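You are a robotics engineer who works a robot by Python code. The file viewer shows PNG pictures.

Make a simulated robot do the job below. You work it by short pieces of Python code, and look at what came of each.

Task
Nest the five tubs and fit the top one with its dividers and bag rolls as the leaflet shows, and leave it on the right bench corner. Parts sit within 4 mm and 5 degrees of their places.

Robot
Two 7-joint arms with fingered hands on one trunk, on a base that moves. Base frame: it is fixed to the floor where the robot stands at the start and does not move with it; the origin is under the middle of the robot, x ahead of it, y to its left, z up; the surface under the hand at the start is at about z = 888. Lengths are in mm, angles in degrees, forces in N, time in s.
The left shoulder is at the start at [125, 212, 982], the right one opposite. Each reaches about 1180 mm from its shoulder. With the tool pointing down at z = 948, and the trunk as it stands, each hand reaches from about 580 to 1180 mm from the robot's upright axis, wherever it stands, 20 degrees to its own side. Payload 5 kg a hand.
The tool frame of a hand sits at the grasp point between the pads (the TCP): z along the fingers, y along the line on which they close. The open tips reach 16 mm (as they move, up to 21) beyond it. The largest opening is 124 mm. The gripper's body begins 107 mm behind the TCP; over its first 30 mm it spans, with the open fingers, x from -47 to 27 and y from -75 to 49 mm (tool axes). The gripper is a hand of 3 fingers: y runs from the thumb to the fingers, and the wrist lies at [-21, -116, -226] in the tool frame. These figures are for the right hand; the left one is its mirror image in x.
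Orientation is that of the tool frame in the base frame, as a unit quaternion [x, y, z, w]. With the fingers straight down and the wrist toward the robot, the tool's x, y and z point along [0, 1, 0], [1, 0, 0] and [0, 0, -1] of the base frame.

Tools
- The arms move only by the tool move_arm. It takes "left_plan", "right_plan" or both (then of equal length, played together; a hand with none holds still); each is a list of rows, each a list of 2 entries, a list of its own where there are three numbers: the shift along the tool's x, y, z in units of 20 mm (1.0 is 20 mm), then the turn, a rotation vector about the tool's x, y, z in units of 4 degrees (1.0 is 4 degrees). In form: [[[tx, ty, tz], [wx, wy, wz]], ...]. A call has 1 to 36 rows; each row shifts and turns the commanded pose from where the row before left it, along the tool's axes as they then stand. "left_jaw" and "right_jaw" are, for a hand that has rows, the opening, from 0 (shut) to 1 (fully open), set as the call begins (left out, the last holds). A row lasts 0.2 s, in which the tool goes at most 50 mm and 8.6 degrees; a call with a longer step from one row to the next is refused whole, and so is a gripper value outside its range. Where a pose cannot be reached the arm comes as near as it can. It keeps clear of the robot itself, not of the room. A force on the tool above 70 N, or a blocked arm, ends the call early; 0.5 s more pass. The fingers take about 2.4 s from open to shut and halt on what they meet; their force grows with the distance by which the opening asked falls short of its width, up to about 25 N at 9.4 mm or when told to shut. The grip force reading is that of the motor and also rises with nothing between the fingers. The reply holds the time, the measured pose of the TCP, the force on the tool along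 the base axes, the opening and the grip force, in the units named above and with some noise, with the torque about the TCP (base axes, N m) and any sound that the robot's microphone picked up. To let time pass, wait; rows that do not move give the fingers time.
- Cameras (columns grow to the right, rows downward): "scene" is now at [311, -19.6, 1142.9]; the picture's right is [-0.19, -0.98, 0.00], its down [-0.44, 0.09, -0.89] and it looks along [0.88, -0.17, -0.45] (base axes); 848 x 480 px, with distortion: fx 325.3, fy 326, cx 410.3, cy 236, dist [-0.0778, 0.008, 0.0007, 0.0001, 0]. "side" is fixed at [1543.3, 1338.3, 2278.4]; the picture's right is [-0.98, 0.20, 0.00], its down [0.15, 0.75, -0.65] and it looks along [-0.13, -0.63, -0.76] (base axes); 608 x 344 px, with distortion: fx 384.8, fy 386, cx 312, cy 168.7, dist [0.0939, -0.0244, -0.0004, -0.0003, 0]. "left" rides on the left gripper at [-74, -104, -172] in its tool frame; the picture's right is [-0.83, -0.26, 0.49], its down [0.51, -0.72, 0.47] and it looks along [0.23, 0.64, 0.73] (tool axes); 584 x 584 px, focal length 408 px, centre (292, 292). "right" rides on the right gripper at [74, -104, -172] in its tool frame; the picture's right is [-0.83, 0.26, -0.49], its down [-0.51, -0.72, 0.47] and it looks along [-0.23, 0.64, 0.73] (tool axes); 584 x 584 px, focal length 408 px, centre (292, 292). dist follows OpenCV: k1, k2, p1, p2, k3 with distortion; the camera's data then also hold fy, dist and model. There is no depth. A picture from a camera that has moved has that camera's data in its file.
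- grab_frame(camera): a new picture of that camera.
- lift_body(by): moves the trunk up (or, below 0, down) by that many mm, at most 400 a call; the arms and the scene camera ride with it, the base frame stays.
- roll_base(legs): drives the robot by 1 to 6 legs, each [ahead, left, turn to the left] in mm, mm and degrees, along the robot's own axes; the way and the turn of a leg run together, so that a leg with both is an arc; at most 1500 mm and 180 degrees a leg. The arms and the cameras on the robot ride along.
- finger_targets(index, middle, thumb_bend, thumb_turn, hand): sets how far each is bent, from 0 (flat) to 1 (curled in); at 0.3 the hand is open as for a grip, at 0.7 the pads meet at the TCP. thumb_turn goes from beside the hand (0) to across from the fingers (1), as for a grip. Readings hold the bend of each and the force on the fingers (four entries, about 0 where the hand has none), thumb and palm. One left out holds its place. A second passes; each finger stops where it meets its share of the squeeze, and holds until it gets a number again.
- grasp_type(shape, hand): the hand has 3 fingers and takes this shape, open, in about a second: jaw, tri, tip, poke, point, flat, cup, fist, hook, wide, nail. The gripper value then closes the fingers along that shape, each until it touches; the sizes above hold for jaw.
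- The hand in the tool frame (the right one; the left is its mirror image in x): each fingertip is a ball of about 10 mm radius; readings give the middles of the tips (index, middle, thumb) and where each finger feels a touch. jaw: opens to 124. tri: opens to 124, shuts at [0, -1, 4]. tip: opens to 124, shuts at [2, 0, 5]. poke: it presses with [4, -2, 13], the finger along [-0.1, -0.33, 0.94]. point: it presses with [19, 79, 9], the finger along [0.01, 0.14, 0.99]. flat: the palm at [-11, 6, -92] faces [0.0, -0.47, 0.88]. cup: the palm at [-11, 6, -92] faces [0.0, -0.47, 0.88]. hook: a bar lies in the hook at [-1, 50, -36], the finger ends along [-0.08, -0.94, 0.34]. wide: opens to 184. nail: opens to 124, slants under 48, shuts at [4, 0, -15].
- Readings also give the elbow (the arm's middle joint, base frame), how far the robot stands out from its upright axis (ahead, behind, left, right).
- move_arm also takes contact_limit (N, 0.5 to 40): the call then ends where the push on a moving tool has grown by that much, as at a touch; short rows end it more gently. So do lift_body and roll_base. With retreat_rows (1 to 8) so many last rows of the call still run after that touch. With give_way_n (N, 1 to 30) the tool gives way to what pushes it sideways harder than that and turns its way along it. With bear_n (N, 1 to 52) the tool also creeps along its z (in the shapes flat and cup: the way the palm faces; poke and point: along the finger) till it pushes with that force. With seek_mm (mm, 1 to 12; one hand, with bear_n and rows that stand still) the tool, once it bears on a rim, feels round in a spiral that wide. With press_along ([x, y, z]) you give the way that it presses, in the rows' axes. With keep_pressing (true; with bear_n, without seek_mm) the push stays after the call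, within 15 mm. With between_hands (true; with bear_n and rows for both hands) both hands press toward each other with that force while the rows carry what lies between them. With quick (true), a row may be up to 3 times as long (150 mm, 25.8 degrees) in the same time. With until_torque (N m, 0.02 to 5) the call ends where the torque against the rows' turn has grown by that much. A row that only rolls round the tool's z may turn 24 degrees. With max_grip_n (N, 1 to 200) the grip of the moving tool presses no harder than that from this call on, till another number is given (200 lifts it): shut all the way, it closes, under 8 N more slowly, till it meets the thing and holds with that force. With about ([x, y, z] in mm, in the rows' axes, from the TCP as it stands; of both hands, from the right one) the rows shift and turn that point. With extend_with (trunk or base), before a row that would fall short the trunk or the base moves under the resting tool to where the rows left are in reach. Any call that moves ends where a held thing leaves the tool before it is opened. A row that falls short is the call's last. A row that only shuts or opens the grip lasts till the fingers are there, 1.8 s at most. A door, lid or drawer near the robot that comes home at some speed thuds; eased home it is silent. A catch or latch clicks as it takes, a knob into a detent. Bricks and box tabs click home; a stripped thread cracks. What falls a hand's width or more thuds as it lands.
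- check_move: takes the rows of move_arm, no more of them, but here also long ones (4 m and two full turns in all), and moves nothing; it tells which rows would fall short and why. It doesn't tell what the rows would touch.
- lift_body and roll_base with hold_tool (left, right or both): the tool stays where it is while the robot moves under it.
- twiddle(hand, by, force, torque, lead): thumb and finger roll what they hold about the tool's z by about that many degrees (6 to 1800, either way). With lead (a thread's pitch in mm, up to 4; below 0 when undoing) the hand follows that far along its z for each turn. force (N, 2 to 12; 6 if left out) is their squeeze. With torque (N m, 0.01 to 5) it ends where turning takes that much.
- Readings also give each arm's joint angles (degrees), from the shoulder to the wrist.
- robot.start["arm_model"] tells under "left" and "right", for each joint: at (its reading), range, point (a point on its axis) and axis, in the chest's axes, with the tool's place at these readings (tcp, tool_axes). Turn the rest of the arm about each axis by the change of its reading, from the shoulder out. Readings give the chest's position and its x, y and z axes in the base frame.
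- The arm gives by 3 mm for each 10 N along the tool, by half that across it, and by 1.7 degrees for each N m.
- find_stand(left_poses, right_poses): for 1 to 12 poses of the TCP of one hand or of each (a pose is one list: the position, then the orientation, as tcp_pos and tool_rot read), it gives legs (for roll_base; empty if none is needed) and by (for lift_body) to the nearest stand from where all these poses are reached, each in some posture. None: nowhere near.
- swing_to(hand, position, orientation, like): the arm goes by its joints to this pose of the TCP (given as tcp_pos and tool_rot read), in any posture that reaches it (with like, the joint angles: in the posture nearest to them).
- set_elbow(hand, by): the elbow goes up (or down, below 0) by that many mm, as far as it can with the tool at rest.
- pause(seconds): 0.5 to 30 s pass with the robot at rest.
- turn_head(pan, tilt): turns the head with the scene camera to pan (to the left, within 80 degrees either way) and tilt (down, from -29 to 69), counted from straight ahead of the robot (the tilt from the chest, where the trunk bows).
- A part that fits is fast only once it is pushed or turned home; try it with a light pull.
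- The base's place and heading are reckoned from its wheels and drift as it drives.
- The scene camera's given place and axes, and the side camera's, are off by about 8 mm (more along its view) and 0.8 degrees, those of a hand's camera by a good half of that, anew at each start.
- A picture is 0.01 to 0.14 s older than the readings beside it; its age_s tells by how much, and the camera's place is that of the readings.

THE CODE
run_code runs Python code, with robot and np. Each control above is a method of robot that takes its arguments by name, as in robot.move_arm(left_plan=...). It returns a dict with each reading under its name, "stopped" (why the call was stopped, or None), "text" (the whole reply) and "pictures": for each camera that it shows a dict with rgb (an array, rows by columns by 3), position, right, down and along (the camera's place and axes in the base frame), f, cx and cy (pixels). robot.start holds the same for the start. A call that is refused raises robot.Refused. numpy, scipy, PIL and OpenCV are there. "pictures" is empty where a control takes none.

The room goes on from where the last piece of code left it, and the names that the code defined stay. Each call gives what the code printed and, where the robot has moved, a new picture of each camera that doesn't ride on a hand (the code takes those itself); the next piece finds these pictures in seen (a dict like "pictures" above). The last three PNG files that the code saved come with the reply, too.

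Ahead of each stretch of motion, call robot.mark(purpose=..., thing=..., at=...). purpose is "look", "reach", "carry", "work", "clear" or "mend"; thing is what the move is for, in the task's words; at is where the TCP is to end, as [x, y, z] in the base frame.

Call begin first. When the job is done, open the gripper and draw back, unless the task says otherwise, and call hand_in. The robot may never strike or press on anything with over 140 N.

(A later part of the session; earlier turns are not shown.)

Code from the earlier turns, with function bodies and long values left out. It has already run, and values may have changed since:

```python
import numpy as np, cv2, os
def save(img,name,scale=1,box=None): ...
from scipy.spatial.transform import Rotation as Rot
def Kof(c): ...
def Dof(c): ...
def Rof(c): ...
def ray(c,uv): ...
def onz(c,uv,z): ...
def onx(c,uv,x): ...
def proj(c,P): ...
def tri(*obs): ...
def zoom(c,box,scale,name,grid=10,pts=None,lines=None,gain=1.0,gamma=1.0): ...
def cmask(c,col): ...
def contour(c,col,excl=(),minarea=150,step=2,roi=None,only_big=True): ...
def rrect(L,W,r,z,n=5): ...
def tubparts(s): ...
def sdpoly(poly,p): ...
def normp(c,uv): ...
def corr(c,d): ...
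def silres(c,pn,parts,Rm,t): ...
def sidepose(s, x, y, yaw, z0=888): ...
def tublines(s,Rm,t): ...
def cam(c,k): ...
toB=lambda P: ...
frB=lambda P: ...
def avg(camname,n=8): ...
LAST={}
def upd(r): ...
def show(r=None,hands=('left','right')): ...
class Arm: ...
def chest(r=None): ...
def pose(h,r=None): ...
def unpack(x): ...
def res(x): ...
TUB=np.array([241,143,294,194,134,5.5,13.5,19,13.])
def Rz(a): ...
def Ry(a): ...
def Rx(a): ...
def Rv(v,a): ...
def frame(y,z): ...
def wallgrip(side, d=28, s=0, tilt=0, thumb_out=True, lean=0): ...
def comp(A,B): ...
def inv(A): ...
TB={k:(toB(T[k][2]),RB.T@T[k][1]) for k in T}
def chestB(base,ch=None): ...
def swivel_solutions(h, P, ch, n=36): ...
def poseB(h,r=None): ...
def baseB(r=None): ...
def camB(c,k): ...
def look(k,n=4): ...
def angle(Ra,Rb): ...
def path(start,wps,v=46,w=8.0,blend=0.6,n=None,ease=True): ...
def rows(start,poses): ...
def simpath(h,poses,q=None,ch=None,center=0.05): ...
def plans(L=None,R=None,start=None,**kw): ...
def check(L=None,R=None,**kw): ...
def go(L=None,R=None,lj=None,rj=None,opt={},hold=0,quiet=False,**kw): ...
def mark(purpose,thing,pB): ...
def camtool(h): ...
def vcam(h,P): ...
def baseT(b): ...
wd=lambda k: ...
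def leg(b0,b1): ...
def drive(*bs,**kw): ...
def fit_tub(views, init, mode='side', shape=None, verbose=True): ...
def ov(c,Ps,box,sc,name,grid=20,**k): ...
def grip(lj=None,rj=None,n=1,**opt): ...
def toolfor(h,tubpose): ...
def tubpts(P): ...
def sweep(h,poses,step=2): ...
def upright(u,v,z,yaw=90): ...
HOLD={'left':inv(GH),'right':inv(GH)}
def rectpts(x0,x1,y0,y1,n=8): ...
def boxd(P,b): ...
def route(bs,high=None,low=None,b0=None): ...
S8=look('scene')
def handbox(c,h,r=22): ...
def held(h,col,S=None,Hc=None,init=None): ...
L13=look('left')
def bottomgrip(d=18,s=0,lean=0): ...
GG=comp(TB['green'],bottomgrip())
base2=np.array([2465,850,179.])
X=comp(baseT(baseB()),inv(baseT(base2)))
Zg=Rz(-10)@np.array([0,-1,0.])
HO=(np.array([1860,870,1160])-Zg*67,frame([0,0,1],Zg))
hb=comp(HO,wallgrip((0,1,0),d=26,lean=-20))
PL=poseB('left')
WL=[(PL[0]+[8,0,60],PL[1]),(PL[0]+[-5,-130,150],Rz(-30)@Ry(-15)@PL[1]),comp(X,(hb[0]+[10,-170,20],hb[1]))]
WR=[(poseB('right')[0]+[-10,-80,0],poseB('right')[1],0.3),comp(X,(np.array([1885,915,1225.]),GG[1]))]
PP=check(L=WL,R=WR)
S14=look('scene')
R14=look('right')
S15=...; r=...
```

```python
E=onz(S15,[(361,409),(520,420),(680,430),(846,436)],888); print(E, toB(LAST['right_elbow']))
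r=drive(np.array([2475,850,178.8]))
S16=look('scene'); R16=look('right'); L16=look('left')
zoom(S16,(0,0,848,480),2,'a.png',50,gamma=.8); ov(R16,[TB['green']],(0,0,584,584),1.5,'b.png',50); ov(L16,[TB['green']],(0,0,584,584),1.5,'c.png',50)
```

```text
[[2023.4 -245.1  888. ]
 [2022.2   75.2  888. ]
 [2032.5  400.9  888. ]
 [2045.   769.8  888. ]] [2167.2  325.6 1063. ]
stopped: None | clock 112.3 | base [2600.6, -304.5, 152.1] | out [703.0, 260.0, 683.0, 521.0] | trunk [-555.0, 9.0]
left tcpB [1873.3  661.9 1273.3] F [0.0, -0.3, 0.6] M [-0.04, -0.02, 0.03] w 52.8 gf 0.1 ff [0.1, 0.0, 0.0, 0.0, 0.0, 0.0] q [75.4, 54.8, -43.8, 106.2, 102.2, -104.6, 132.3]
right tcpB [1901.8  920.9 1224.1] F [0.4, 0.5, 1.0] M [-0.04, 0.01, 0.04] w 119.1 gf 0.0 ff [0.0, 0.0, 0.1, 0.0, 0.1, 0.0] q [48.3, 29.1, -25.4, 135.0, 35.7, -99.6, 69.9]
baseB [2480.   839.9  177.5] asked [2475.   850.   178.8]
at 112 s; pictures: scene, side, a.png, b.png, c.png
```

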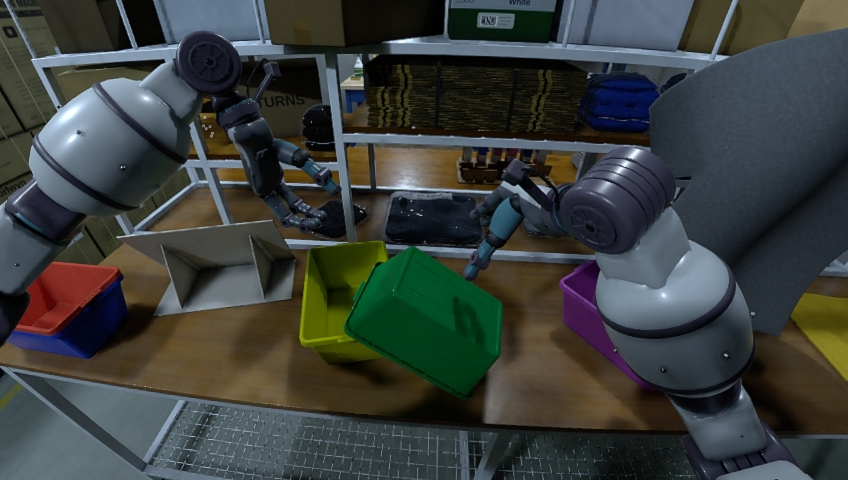

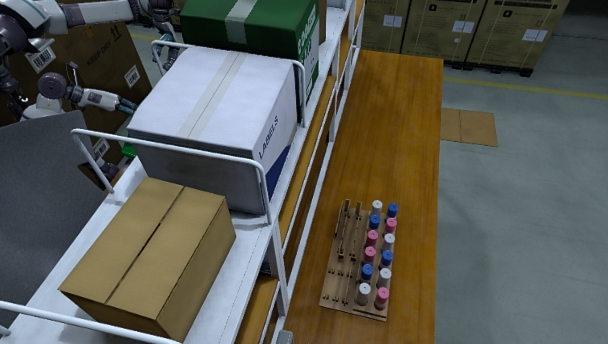

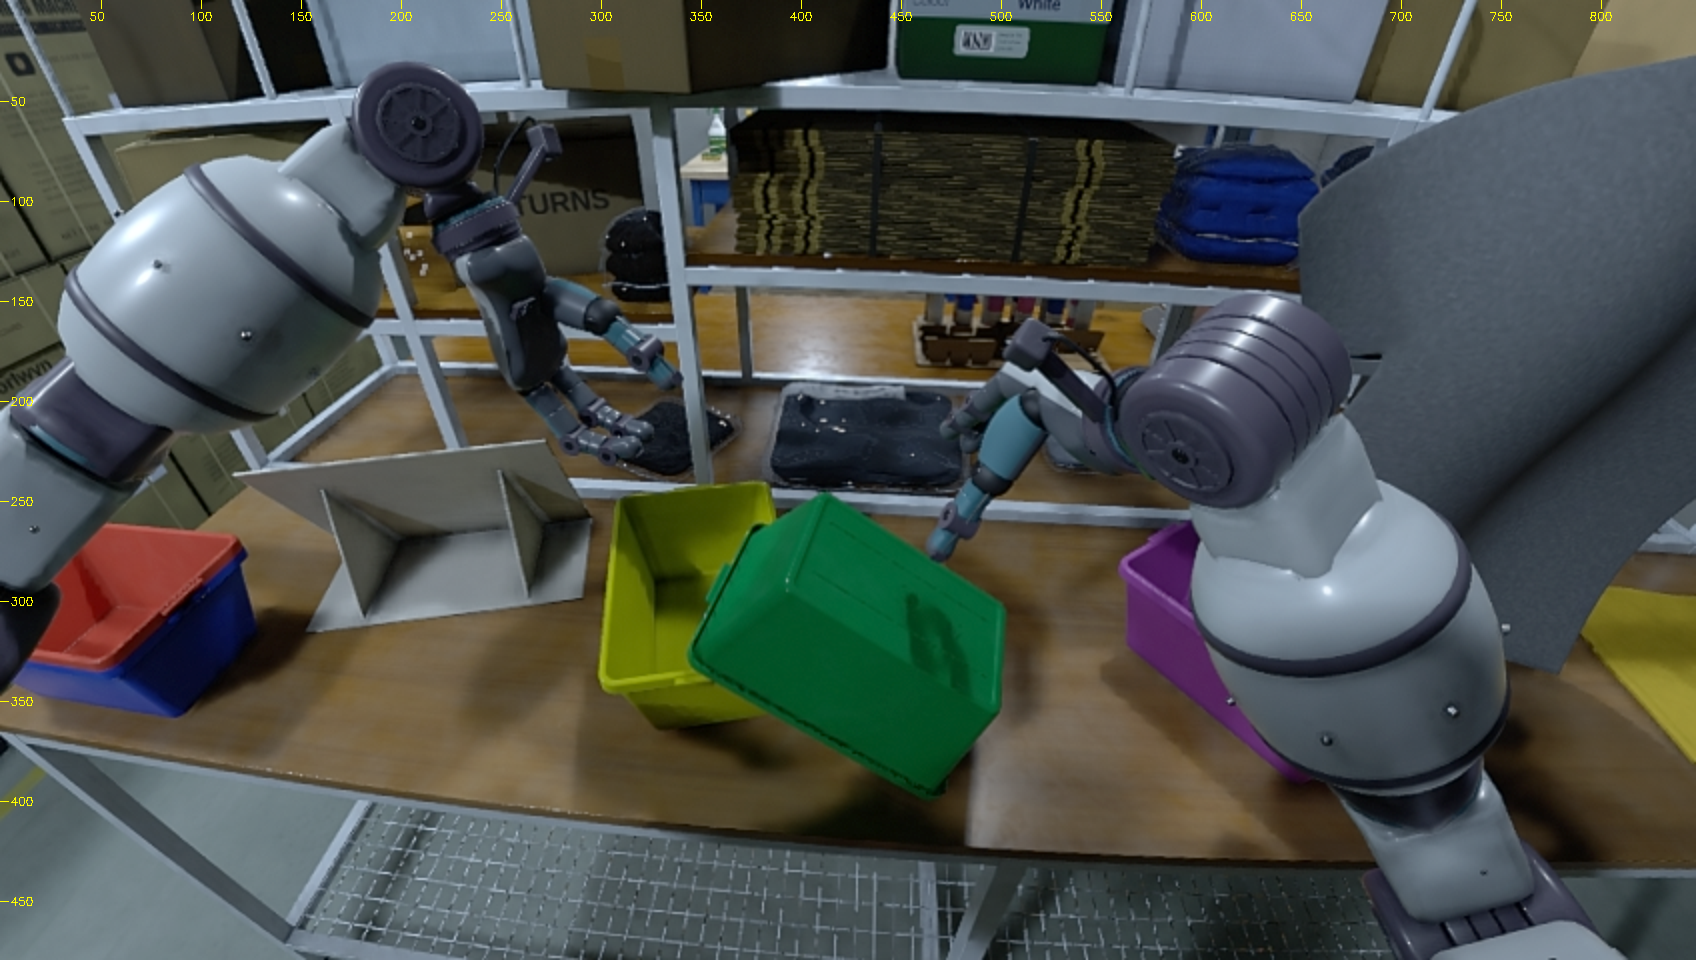

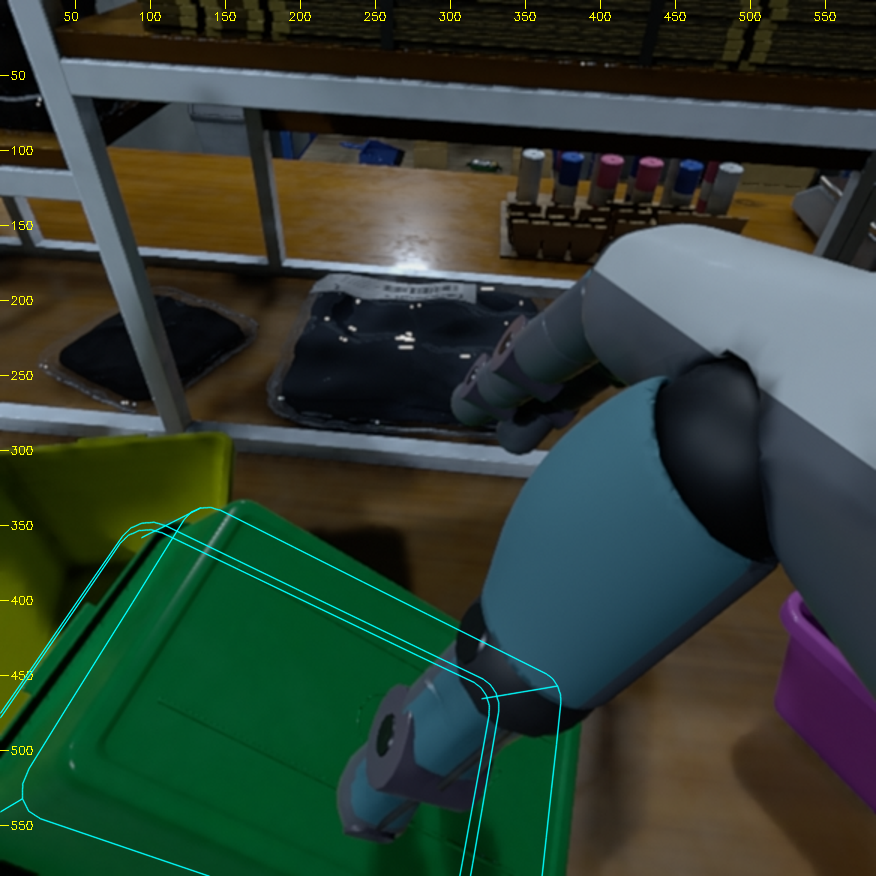

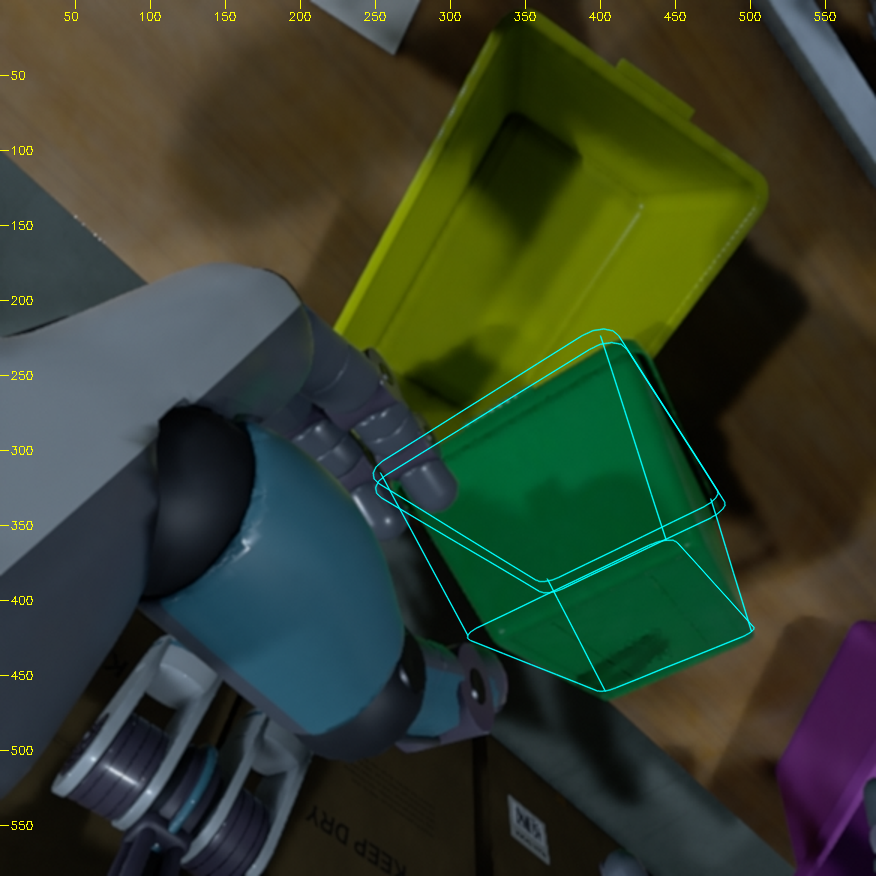

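```python
def near(c,col,P,thr=12,excl=(),**k):
    p=contour(c,col,excl,only_big=False,**k); pr=silres(c,normp(c,p),tubparts(TUB),P[1],P[0]); return (c,p[np.abs(pr)<thr])
P=fit_tub([(S16,contour(S16,'green',[(345,275,368,305)],roi=(330,235,520,410)))],TB['green'],'free')
P=fit_tub([near(S16,'green',P,5,[(345,275,368,305)]),near(R16,'green',P,12,[(220,395,390,584),(30,395,70,450)]),near(L16,'green',P,12,[(230,260,345,490)])],P,'free'); TB['green']=P
print('green',P[0],P[1].round(2).tolist(),tubpts(P).min(0))
Po=fit_tub([(S16,contour(S16,'olive',[(342,258,400,345)],roi=(290,230,400,370)))],[1820,670,15],'up')
Po=fit_tub([near(S16,'olive',Po,4),near(L16,'olive',Po,8,[(405,35,470,85),(230,220,440,300)])],[Po[0][0],Po[0][1],15],'up'); TB['olive']=Po
Pm=(TB['mag'][0]+[20,20,0],TB['mag'][1])
vm=[near(S16,'mag',Pm,14,[(590,255,660,340),(600,330,680,380)]),near(R16,'mag',Pm,40,[(532,380,584,470)]),near(L16,'mag',Pm,25,[(570,500,584,584)])]
Pm=fit_tub(vm,[Pm[0][0],Pm[0][1],33],'up'); TB['mag']=Pm
ov(S16,[TB['green'],Po,Pm],(280,200,760,420),3.5,'a.png'); ov(R16,[TB['green'],Po,Pm],(0,250,584,584),2,'b.png',50); ov(L16,[TB['green'],Po,Pm],(200,0,584,584),1.8,'c.png',50)
# shirt: sleeve tip and hem
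d=np.array([15,20,0])
S8s=dict(S8); S8s['position']=S8['position']+d
print('sleeve',tri((S8s,(444,62)),(S16,(676,183))),tri((S8s,(446,30)),(S16,(650,105))))
print('hem far',onz(S16,[(779,335)],950), 'edge',onz(S16,[(30,370),(480,421),(820,430)],888))
```

```text
fit [-6.8 15.7 -4.8 -1.  -4.7 -1.8] med res 0.27 n 195
fit [ 1.9  1.1  2.2 -1.2 -0.1  0.6] med res 1.0 n 707
green [1901.9  896.3 1084.3] [[0.16, 0.98, -0.11], [0.84, -0.2, -0.51], [-0.52, -0.01, -0.85]] [1765.   684.1  890.6]
fit [1808.9  662.1   12.8] med res 0.75 n 143
fit [1807.1  662.8   12.4] med res 0.91 n 374
fit [1846.1 1323.8   33.5] med res 0.43 n 238
sleeve (array([1798.8, 1298.9, 1305.4]), [array([0.5, 1.4]), array([ 0.4, -3.9])]) (array([1845.2, 1161. , 1456.2]), [array([0.4, 3. ]), array([ 1.8, -8.9])])
hem far [1872.6 1706.4  950. ] edge [[2026.5  -94.5  888. ]
 [2046.5  957.6  888. ]
 [2070.9 1680.2  888. ]]
at 112 s; pictures: a.png, b.png, c.png
```

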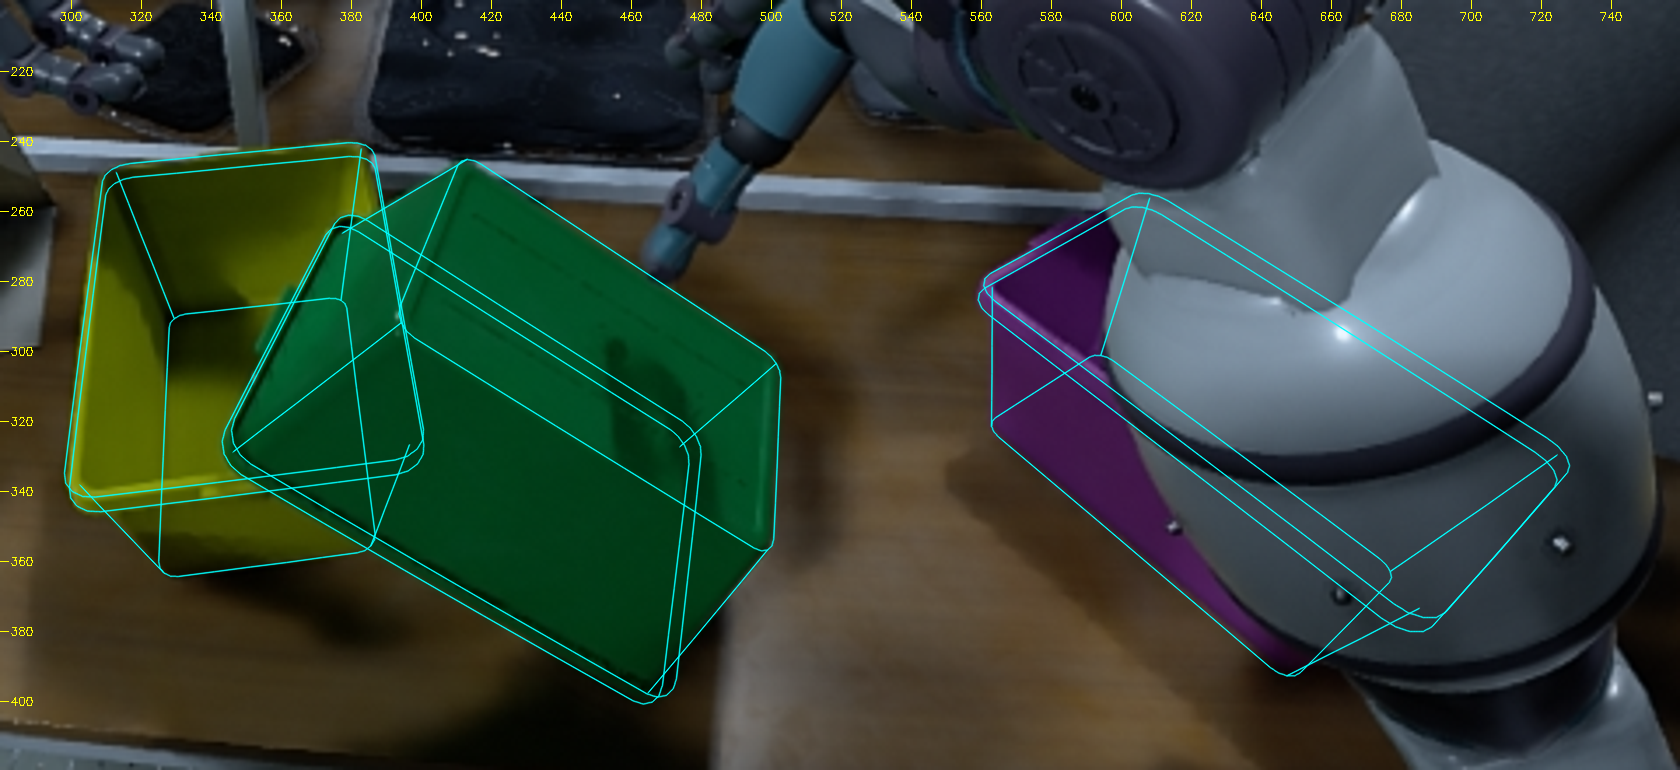

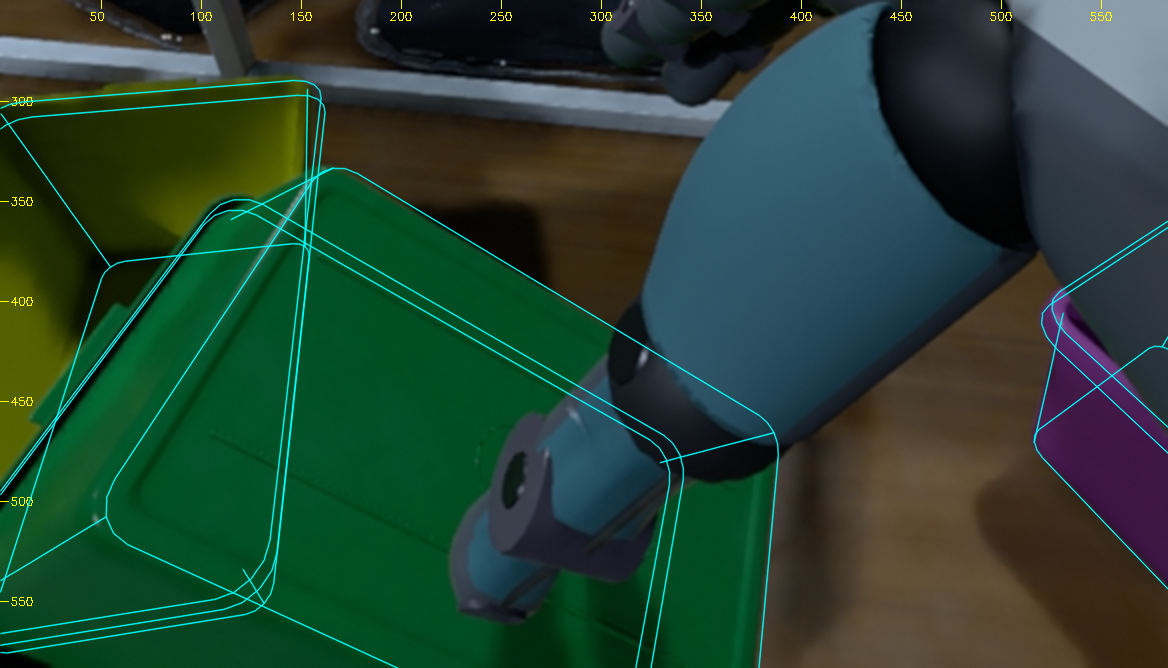

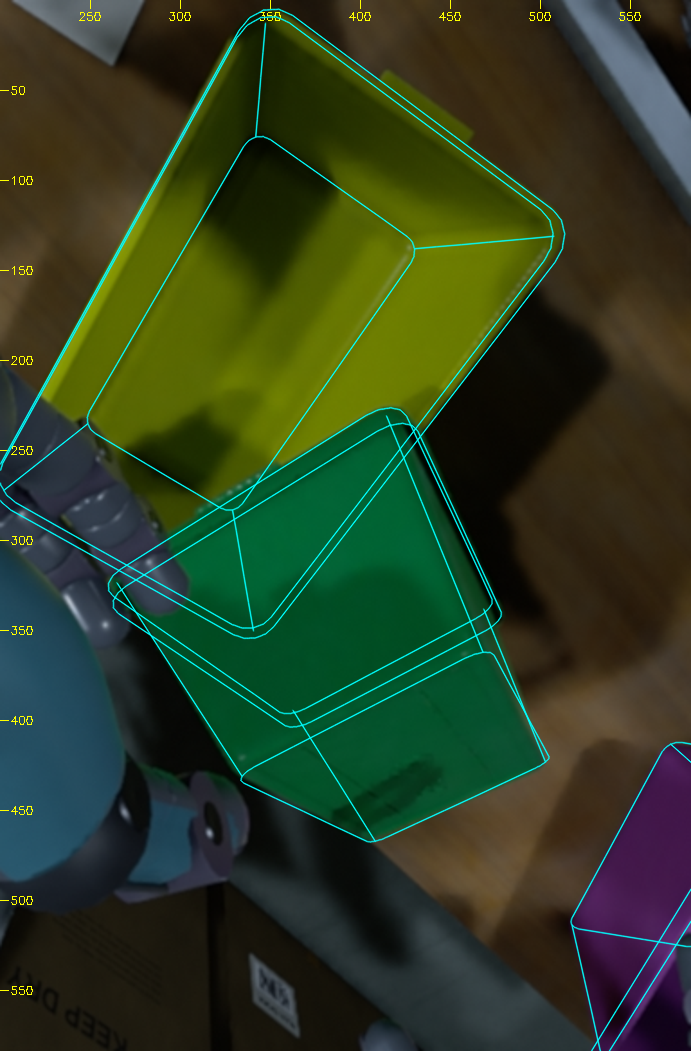

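```python
GG=comp(TB['green'],bottomgrip(d=29))
mark('reach','green tub',GG[0])
r=upd(robot.grasp_type(shape='wide',hand='right')); print(r['right_fingertips'],r['right_grip_width'])
def dense(s=TUB):
    out=[]
    for L in tublines(s,np.eye(3),np.zeros(3)): out.append(np.concatenate([np.linspace(L[i],L[i+1],4) for i in range(len(L)-1)]))
    return np.concatenate(out)
TD=dense()
def clear_tub(P,Q,top=134):
    X=(TD@P[1].T+P[0]-Q[0])@Q[1]
    d=np.c_[np.abs(X[:,0])-160,np.abs(X[:,1])-103,X[:,2]-top]
    return (np.linalg.norm(np.maximum(d,0),axis=1)+np.minimum(d.max(1),0)).min()
HOLD['right']=inv(bottomgrip(d=29))
Zg=Rz(-8)@np.array([0,-1,0.]); HO=(np.array([1880,880,1175])-Zg*67,frame([0,0,1],Zg))
Rho=toolfor('right',HO)
WA=[(GG[0]-GG[1][:,2]*55,GG[1]),GG+(0.7,)]
WB=[(GG[0]+[0,10,55],GG[1],0.7),(GG[0]+[-10,35,125],GG[1]@Rot.from_rotvec(Rot.from_matrix(GG[1].T@Rho[1]).as_rotvec()*0.25).as_matrix()),(Rho[0]+[0,0,35],GG[1]@Rot.from_rotvec(Rot.from_matrix(GG[1].T@Rho[1]).as_rotvec()*0.7).as_matrix()),Rho]
PP=check(R=WA+WB,v=40,w=6.5)
for (q,ep,er,pts),P in list(zip(simpath('right',PP['right']),PP['right']))[::2]:
    Tt=comp(P,HOLD['right']); print(P[0],q,round(ep),pts[3],pts[5],'olive',clear_tub(Tt,TB['olive']).round(),'mag',clear_tub(Tt,TB['mag']).round(),tubpts(Tt).min(0))
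print(poseB('left')[0],comp(HO,wallgrip((0,1,0),d=26,lean=-20))[0])
```

```text
[[8.2, 99.6, -16.8], [-15.4, 98.9, -16.7], [-1.9, -101.4, -18.9]] 181.3
24 rows: every row is in reach
right fingertips at the last pose, as now bent (base frame): [[2100.0, 42.0, 1074.0], [2119.0, 28.0, 1075.0], [2108.0, 39.0, 1276.0]]
[1902.4  916.6 1203.3] [ 47.3  31.4 -27.8 134.8  35.8 -96.4  71.9] 0 [2204.2 1297.  1064.6] [2056.8 1019.8 1377.2] olive 105.0 mag 143.0 [1766.7  719.4 1030.3]
[1904.   910.5 1127.5] [ 41.2  34.9 -31.9 133.   33.7 -87.5  73.9] 0 [2247.7 1318.4 1047.6] [2048.6 1019.1 1306.5] olive 56.0 mag 151.0 [1769.8  713.1  957.5]
[1900.4  889.7 1074.1] [ 38.6  34.7 -36.7 130.3  29.2 -82.2  75.2] 0 [2263.1 1314.  1033.7] [2042.   999.9 1254.5] olive 20.0 mag 161.0 [1766.7  692.3  905.2]
[1898.6  888.9 1099.5] [ 42.2  35.2 -37.3 130.8  31.8 -84.3  77.1] 0 [2243.9 1318.4 1050.3] [2039.8  999.3 1280.1] olive 34.0 mag 164.0 [1764.7  691.4  930.8]
[1895.   900.6 1140.1] [ 46.9  36.1 -34.7 129.7  41.6 -88.7  83.9] 0 [2220.9 1327.  1076.1] [2023.2 1018.7 1325.5] olive 68.0 mag 168.0 [1753.3  700.2  958. ]
[1890.1  912.8 1174.4] [ 51.2  37.7 -32.7 126.9  52.9 -91.2  93.4] 0 [2204.7 1339.3 1103.5] [2000.4 1043.7 1362.7] olive 107.0 mag 180.0 [1738.4  713.5  978.6]
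[1888.   916.7 1189.7] [ 53.7  39.5 -32.7 124.1  62.1 -90.7 103.1] 0 [2200.3 1352.  1122.7] [1981.4 1062.1 1376.4] olive 111.0 mag 195.0 [1727.8  724.4  988.3]
[1887.1  917.  1196.8] [ 54.9  41.3 -33.3 121.7  70.1 -88.6 112.2] 0 [2202.3 1363.1 1134.5] [1965.6 1078.  1377.5] olive 102.0 mag 215.0 [1720.2  736.9  998.3]
[1886.1  917.3 1203.9] [ 55.3  42.8 -33.6 119.5  77.6 -85.9 120.8] 0 [2207.  1372.8 1142.2] [1952.5 1094.1 1374.4] olive 84.0 mag 238.0 [1715.6  754.5 1016.7]
[1885.3  917.6 1206.8] [ 54.6  44.2 -33.7 117.9  84.3 -82.6 128.8] 0 [2215.8 1381.2 1144.1] [1943.1 1109.6 1363.5] olive 63.0 mag 244.0 [1713.5  776.2 1038.6]
[1885.3  917.6 1193.3] [ 51.6  45.5 -33.7 116.6  89.6 -77.8 135.4] 0 [2233.3 1388.4 1135.5] [1938.1 1123.6 1333.1] olive 50.0 mag 230.0 [1715.1  798.8 1051.3]
[1885.3  917.6 1179. ] [ 48.2  46.5 -33.4 115.7  94.5 -72.9 141.5] 0 [2251.6 1393.6 1125.1] [1937.3 1135.2 1300.3] olive 49.0 mag 211.0 [1718.4  793.8 1067.2]
[1873.2  660.1 1271.7] [1873.8  835.6 1268.4]
at 113 s; pictures: scene, side
```

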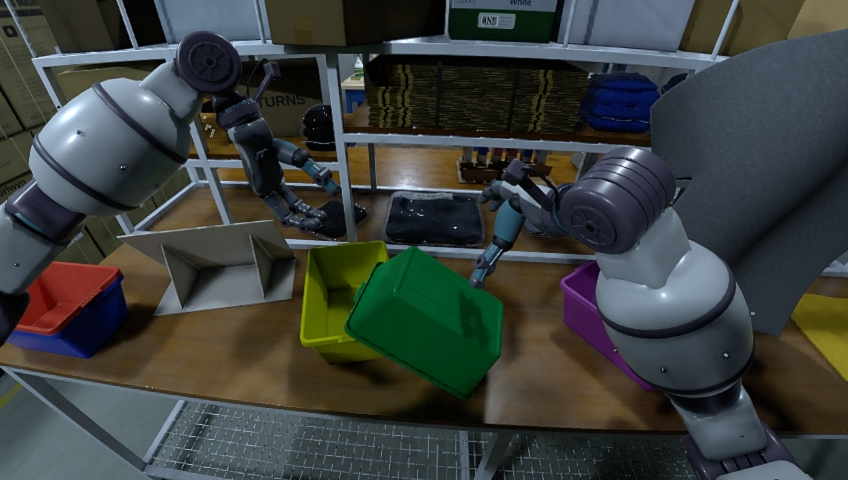

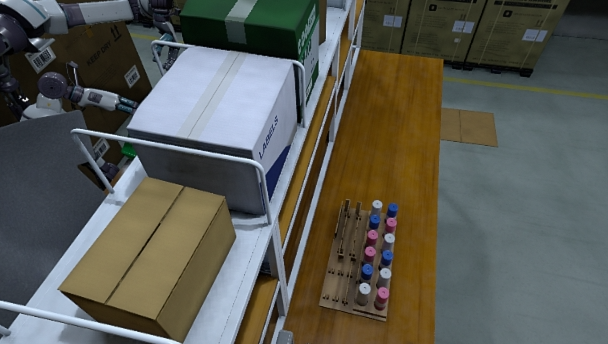

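```python
mark('reach','green tub',GG[0])
r=go(R=WA,v=30,blend=0.5)
R17=look('right'); S17=look('scene'); zoom(S17,(340,220,560,410),4,'a.png',20,gain=1.4)
if not r['stopped'] and np.linalg.norm(r['right_wrist_force'])<3:
    r=grip(rj=0.65,n=1)
    S18=look('scene'); zoom(S18,(340,220,560,410),4,'b.png',20,gain=1.4); L18=look('left'); zoom(L18,(250,200,584,584),2.5,'c.png',20,gain=1.4)
```

```text
stopped: None | clock 115.3 | base [2600.5, -304.6, 152.1] | out [703.0, 260.0, 684.0, 510.0] | trunk [-555.0, 9.0]
right tcpB [1901.   884.8 1059.9] F [-0.4, -0.1, 0.9] M [-0.02, -0.05, 0.03] w 183.5 gf 0.1 ff [0.0, 0.0, 0.1, 0.0, 0.9, 0.0] q [32.6, 28.0, -30.8, 129.6, 25.6, -84.7, 68.2]
right_touch: [-, -, [-0.5, -70.5, -26.2]]
right joints allow a turn about the tool's z of: [40.0, -250.0]
right 8 rows, err [2.3 3.3 0.4] 0.3
stopped: None | clock 116.6 | base [2600.6, -304.7, 152.1] | out [703.0, 260.0, 684.0, 511.0] | trunk [-555.0, 9.0]
right tcpB [1901.8  884.9 1061.5] F [1.4, 2.0, 4.7] M [-0.12, -0.13, 0.04] w 160.2 gf 4.8 ff [4.2, 0.4, 0.0, 0.2, 5.7, 0.0] q [32.7, 28.0, -30.7, 129.6, 25.8, -84.9, 68.2]
left_mean force: [-0.1, -0.03, -0.32]
right_mean force: [0.7, 0.87, 2.09]
right_touch: [[9.7, 67.7, -27.3], [-16.5, 73.6, 0.4], [-1.0, -73.2, -23.2]]
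right joints allow a turn about the tool's z of: [40.0, -250.0]
right tips [[8.6, 83.3, -3.4], [-16.4, 83.0, -1.5], [0.5, -102.5, -17.9]] bend [0.26, 0.25, 0.0, 1.0]
at 117 s; pictures: scene, side, a.png, b.png, c.png
```

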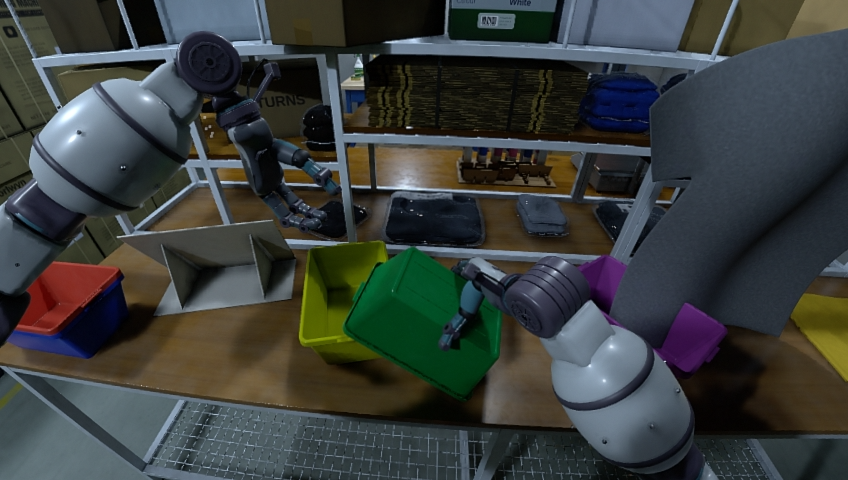

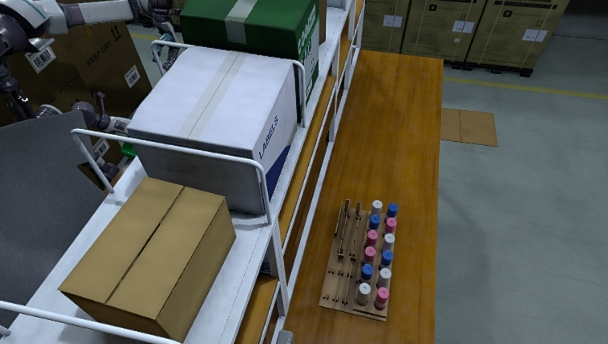

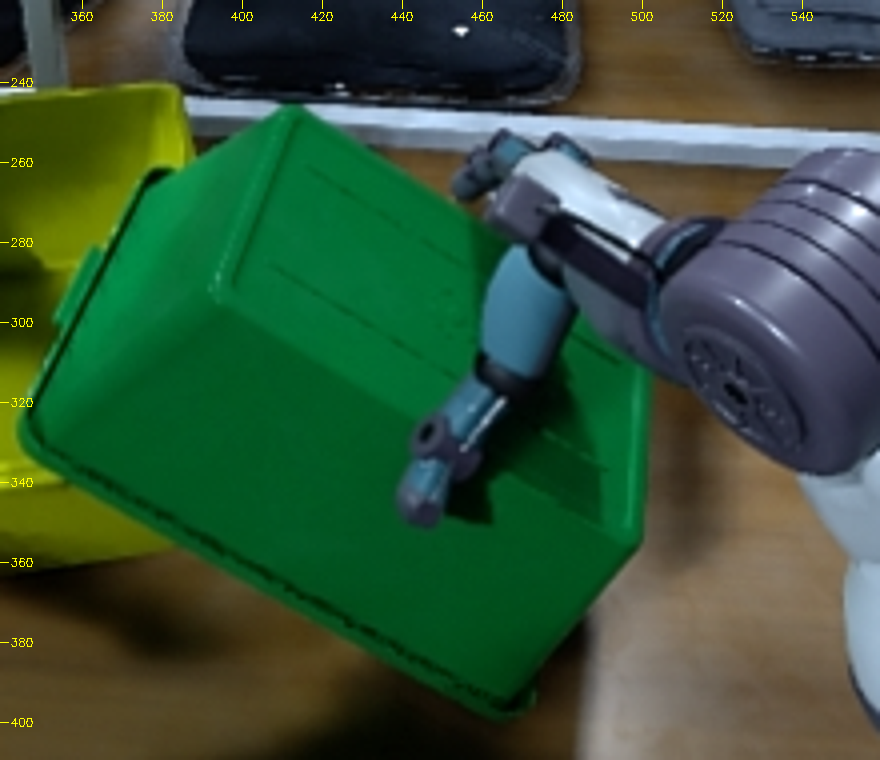

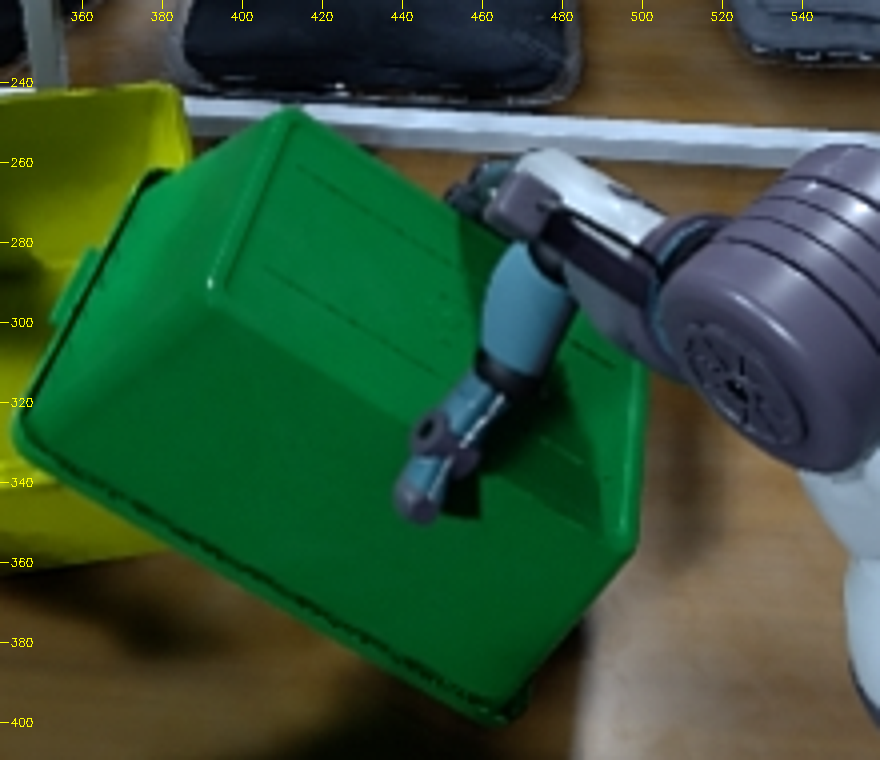

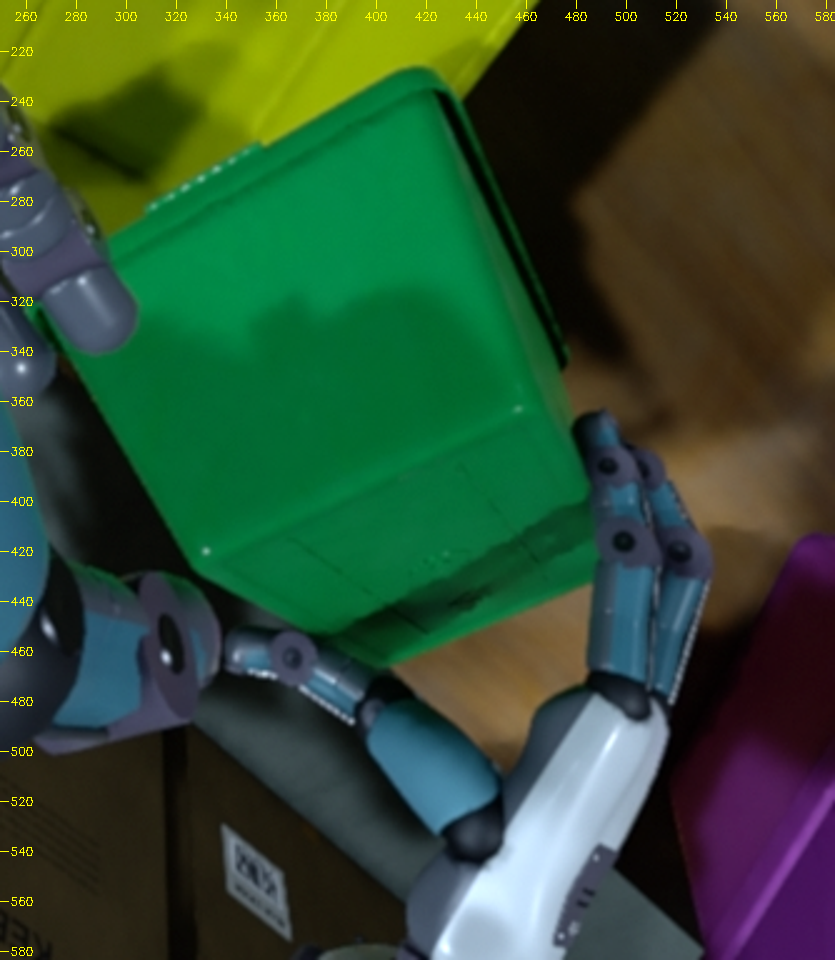

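```python
ct=camtool('right'); c0=dict(position=ct[0],right=ct[1][:,0],down=ct[1][:,1],along=ct[1][:,2],f=408.1,cx=292.,cy=292.)
for nm,uv,tip in(('0.3',(257,490),(-70,2)),('0.53',(272,446),(-39,3)),('0.71',(289,381),(-8,3))):
    p=onx(c0,uv,13); print(nm,p,'splay',np.degrees(np.arctan2(p[1]-tip[0],tip[1]-p[2])).round())
R18=look('right'); zoom(R18,(150,150,450,584),2.5,'a.png',20,gain=1.4)
Pt=poseB('right')
for uv in((493,386),(499,416),(489,372),(366,462),(346,459),(400,484)):
    d=ray(L18,uv); o=Pt[1].T@(L18['position']-Pt[0]); d=Pt[1].T@d; x=19 if uv[0]>450 else 11; print(uv,o+d*(x-o[0])/d[0])
```

```text
0.3 [ 13.  -68.3 -22.5] splay 4.0
0.53 [ 13.  -52.1 -23.9] splay -26.0
0.71 [ 13.  -22.1 -20.6] splay -31.0
(493, 386) [ 19.   79.  -18.8]
(499, 416) [ 19.   67.7 -47.3]
(489, 372) [19.  83.6 -4.2]
(366, 462) [ 11.  -81.2 -29.6]
(346, 459) [  11.  -102.4  -17.1]
(400, 484) [ 11.  -55.2 -64.2]
at 117 s; pictures: a.png
```

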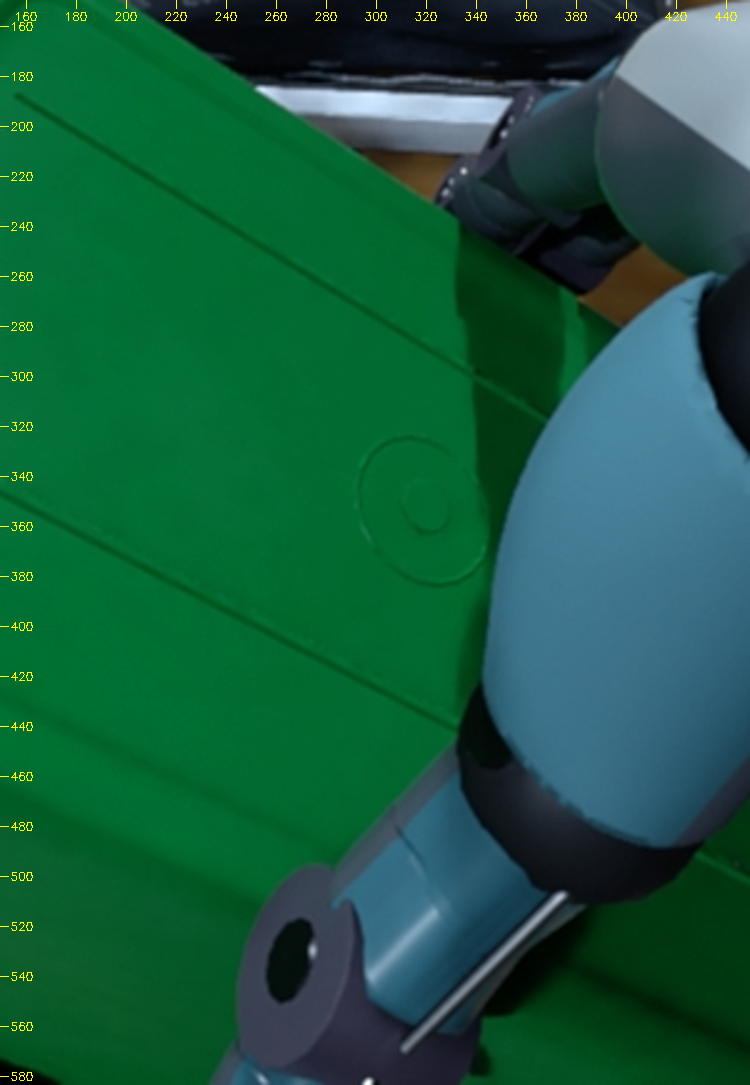

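```python
Pt=poseB('right'); G2=(Pt[0]+Pt[1]@np.array([2,-3,-11]),Pt[1])
mark('mend','green tub',G2[0])
r=go(R=[G2],v=6,blend=0,rj=0.95,quiet=True)
r=grip(rj=0.6,n=5)
L18=look('left'); zoom(L18,(250,200,584,584),2.5,'c.png',20,gain=1.4)
```

```text
stopped: None | clock 119.6 | base [2600.5, -304.6, 152.1] | out [703.0, 260.0, 684.0, 516.0] | trunk [-555.0, 9.0]
right tcpB [1903.2  887.  1070.2] F [0.9, 1.8, 3.9] M [0.09, 0.16, -0.04] w 137.9 gf 25.1 ff [21.2, 10.5, 0.0, 0.0, 31.9, 0.0] q [33.4, 28.7, -30.8, 130.6, 26.2, -85.5, 69.0]
left_mean force: [0.08, 0.02, 0.12]
right_mean force: [0.35, 1.09, 1.97]
right_touch: [[9.2, 65.6, -16.4], [-16.3, 69.6, 4.6], [1.3, -74.6, -7.9]]
right joints allow a turn about the tool's z of: [90.0, -250.0]
right tips [[8.9, 77.4, 0.7], [-16.0, 77.1, 1.5], [1.3, -83.0, -3.3]] bend [0.28, 0.28, 0.06, 0.97]
at 120 s; pictures: scene, side, c.png
```

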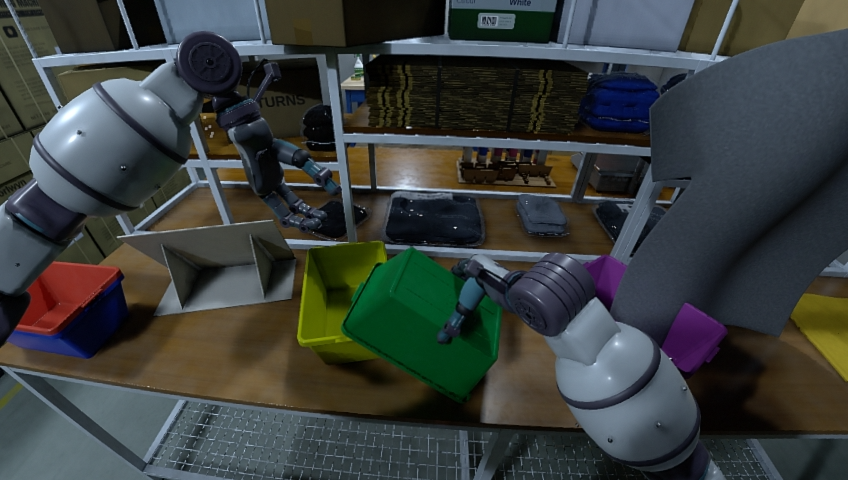

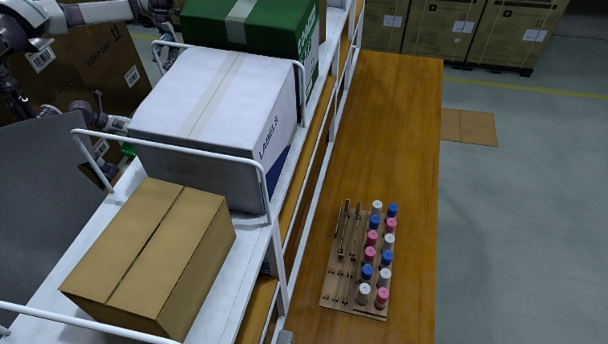

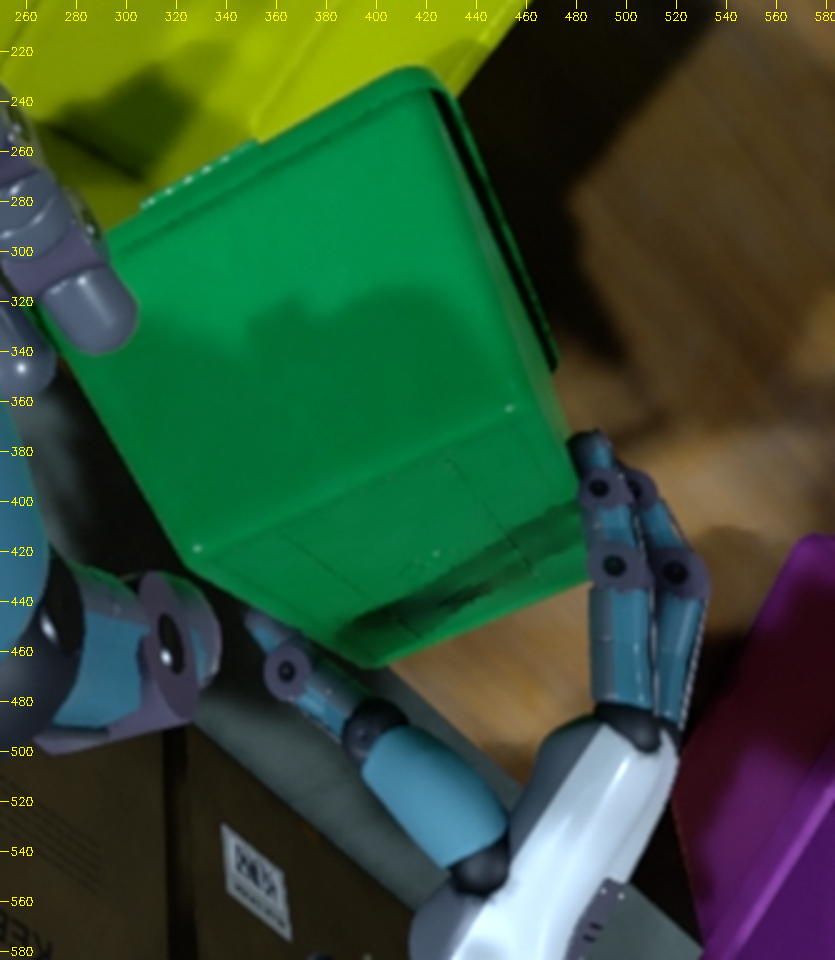

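```python
Pt=poseB('right')
mark('carry','green tub',Pt[0]+[0,8,40])
r=go(R=[(Pt[0]+[0,8,40],Pt[1])],v=15,hold=2)
print(r['right_fingertips'])
S19=look('scene'); L19=look('left')
Pg=(TB['green'][0]+[2,8,40],TB['green'][1])
Pg=fit_tub([near(S19,'green',Pg,8,[(345,265,368,300),(435,235,520,345)]),near(L19,'green',Pg,25,[(230,250,345,490),(470,330,584,500),(335,420,420,500)])],Pg,'free')
HOLD['right']=comp(inv(poseB('right')),Pg); print(inv(HOLD['right'])[0],inv(HOLD['right'])[1].round(2).tolist())
ov(S19,[Pg],(300,200,560,410),4,'a.png'); ov(L19,[Pg],(230,170,584,584),2.5,'c.png',gain=1.4)
```

```text
stopped: None | clock 121.0 | base [2600.5, -304.6, 152.1] | out [703.0, 260.0, 684.0, 514.0] | trunk [-555.0, 9.0]
right tcpB [1901.5  893.4 1107. ] F [-0.6, 0.6, -2.5] M [0.07, -0.04, 0.01] w 137.3 gf 24.1 ff [17.8, 10.5, 0.0, 0.0, 29.4, 0.0] q [37.0, 28.4, -29.0, 131.5, 29.7, -89.9, 69.2]
left_mean force: [-0.06, -0.13, -0.45]
right_mean force: [0.21, -0.07, -2.4]
right_touch: [[9.2, 69.0, -3.3], [-16.6, 71.3, 4.2], [0.3, -75.2, -6.7]]
right joints allow a turn about the tool's z of: [30.0, -250.0]
right 6 rows, err [-1.7 -1.6 -3.2] 0.4
[[8.9, 77.4, 0.7], [-16.0, 77.1, 1.5], [-0.5, -83.0, -2.9]]
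fit [-1.3 -5.6 -6.5  3.  -2.   0.5] med res 0.75 n 343
[ 0.4 -0.2 12. ] [[-1.0, 0.0, -0.06], [0.0, -1.0, -0.03], [-0.06, -0.03, 1.0]]
at 121 s; pictures: scene, side, a.png, c.png
```

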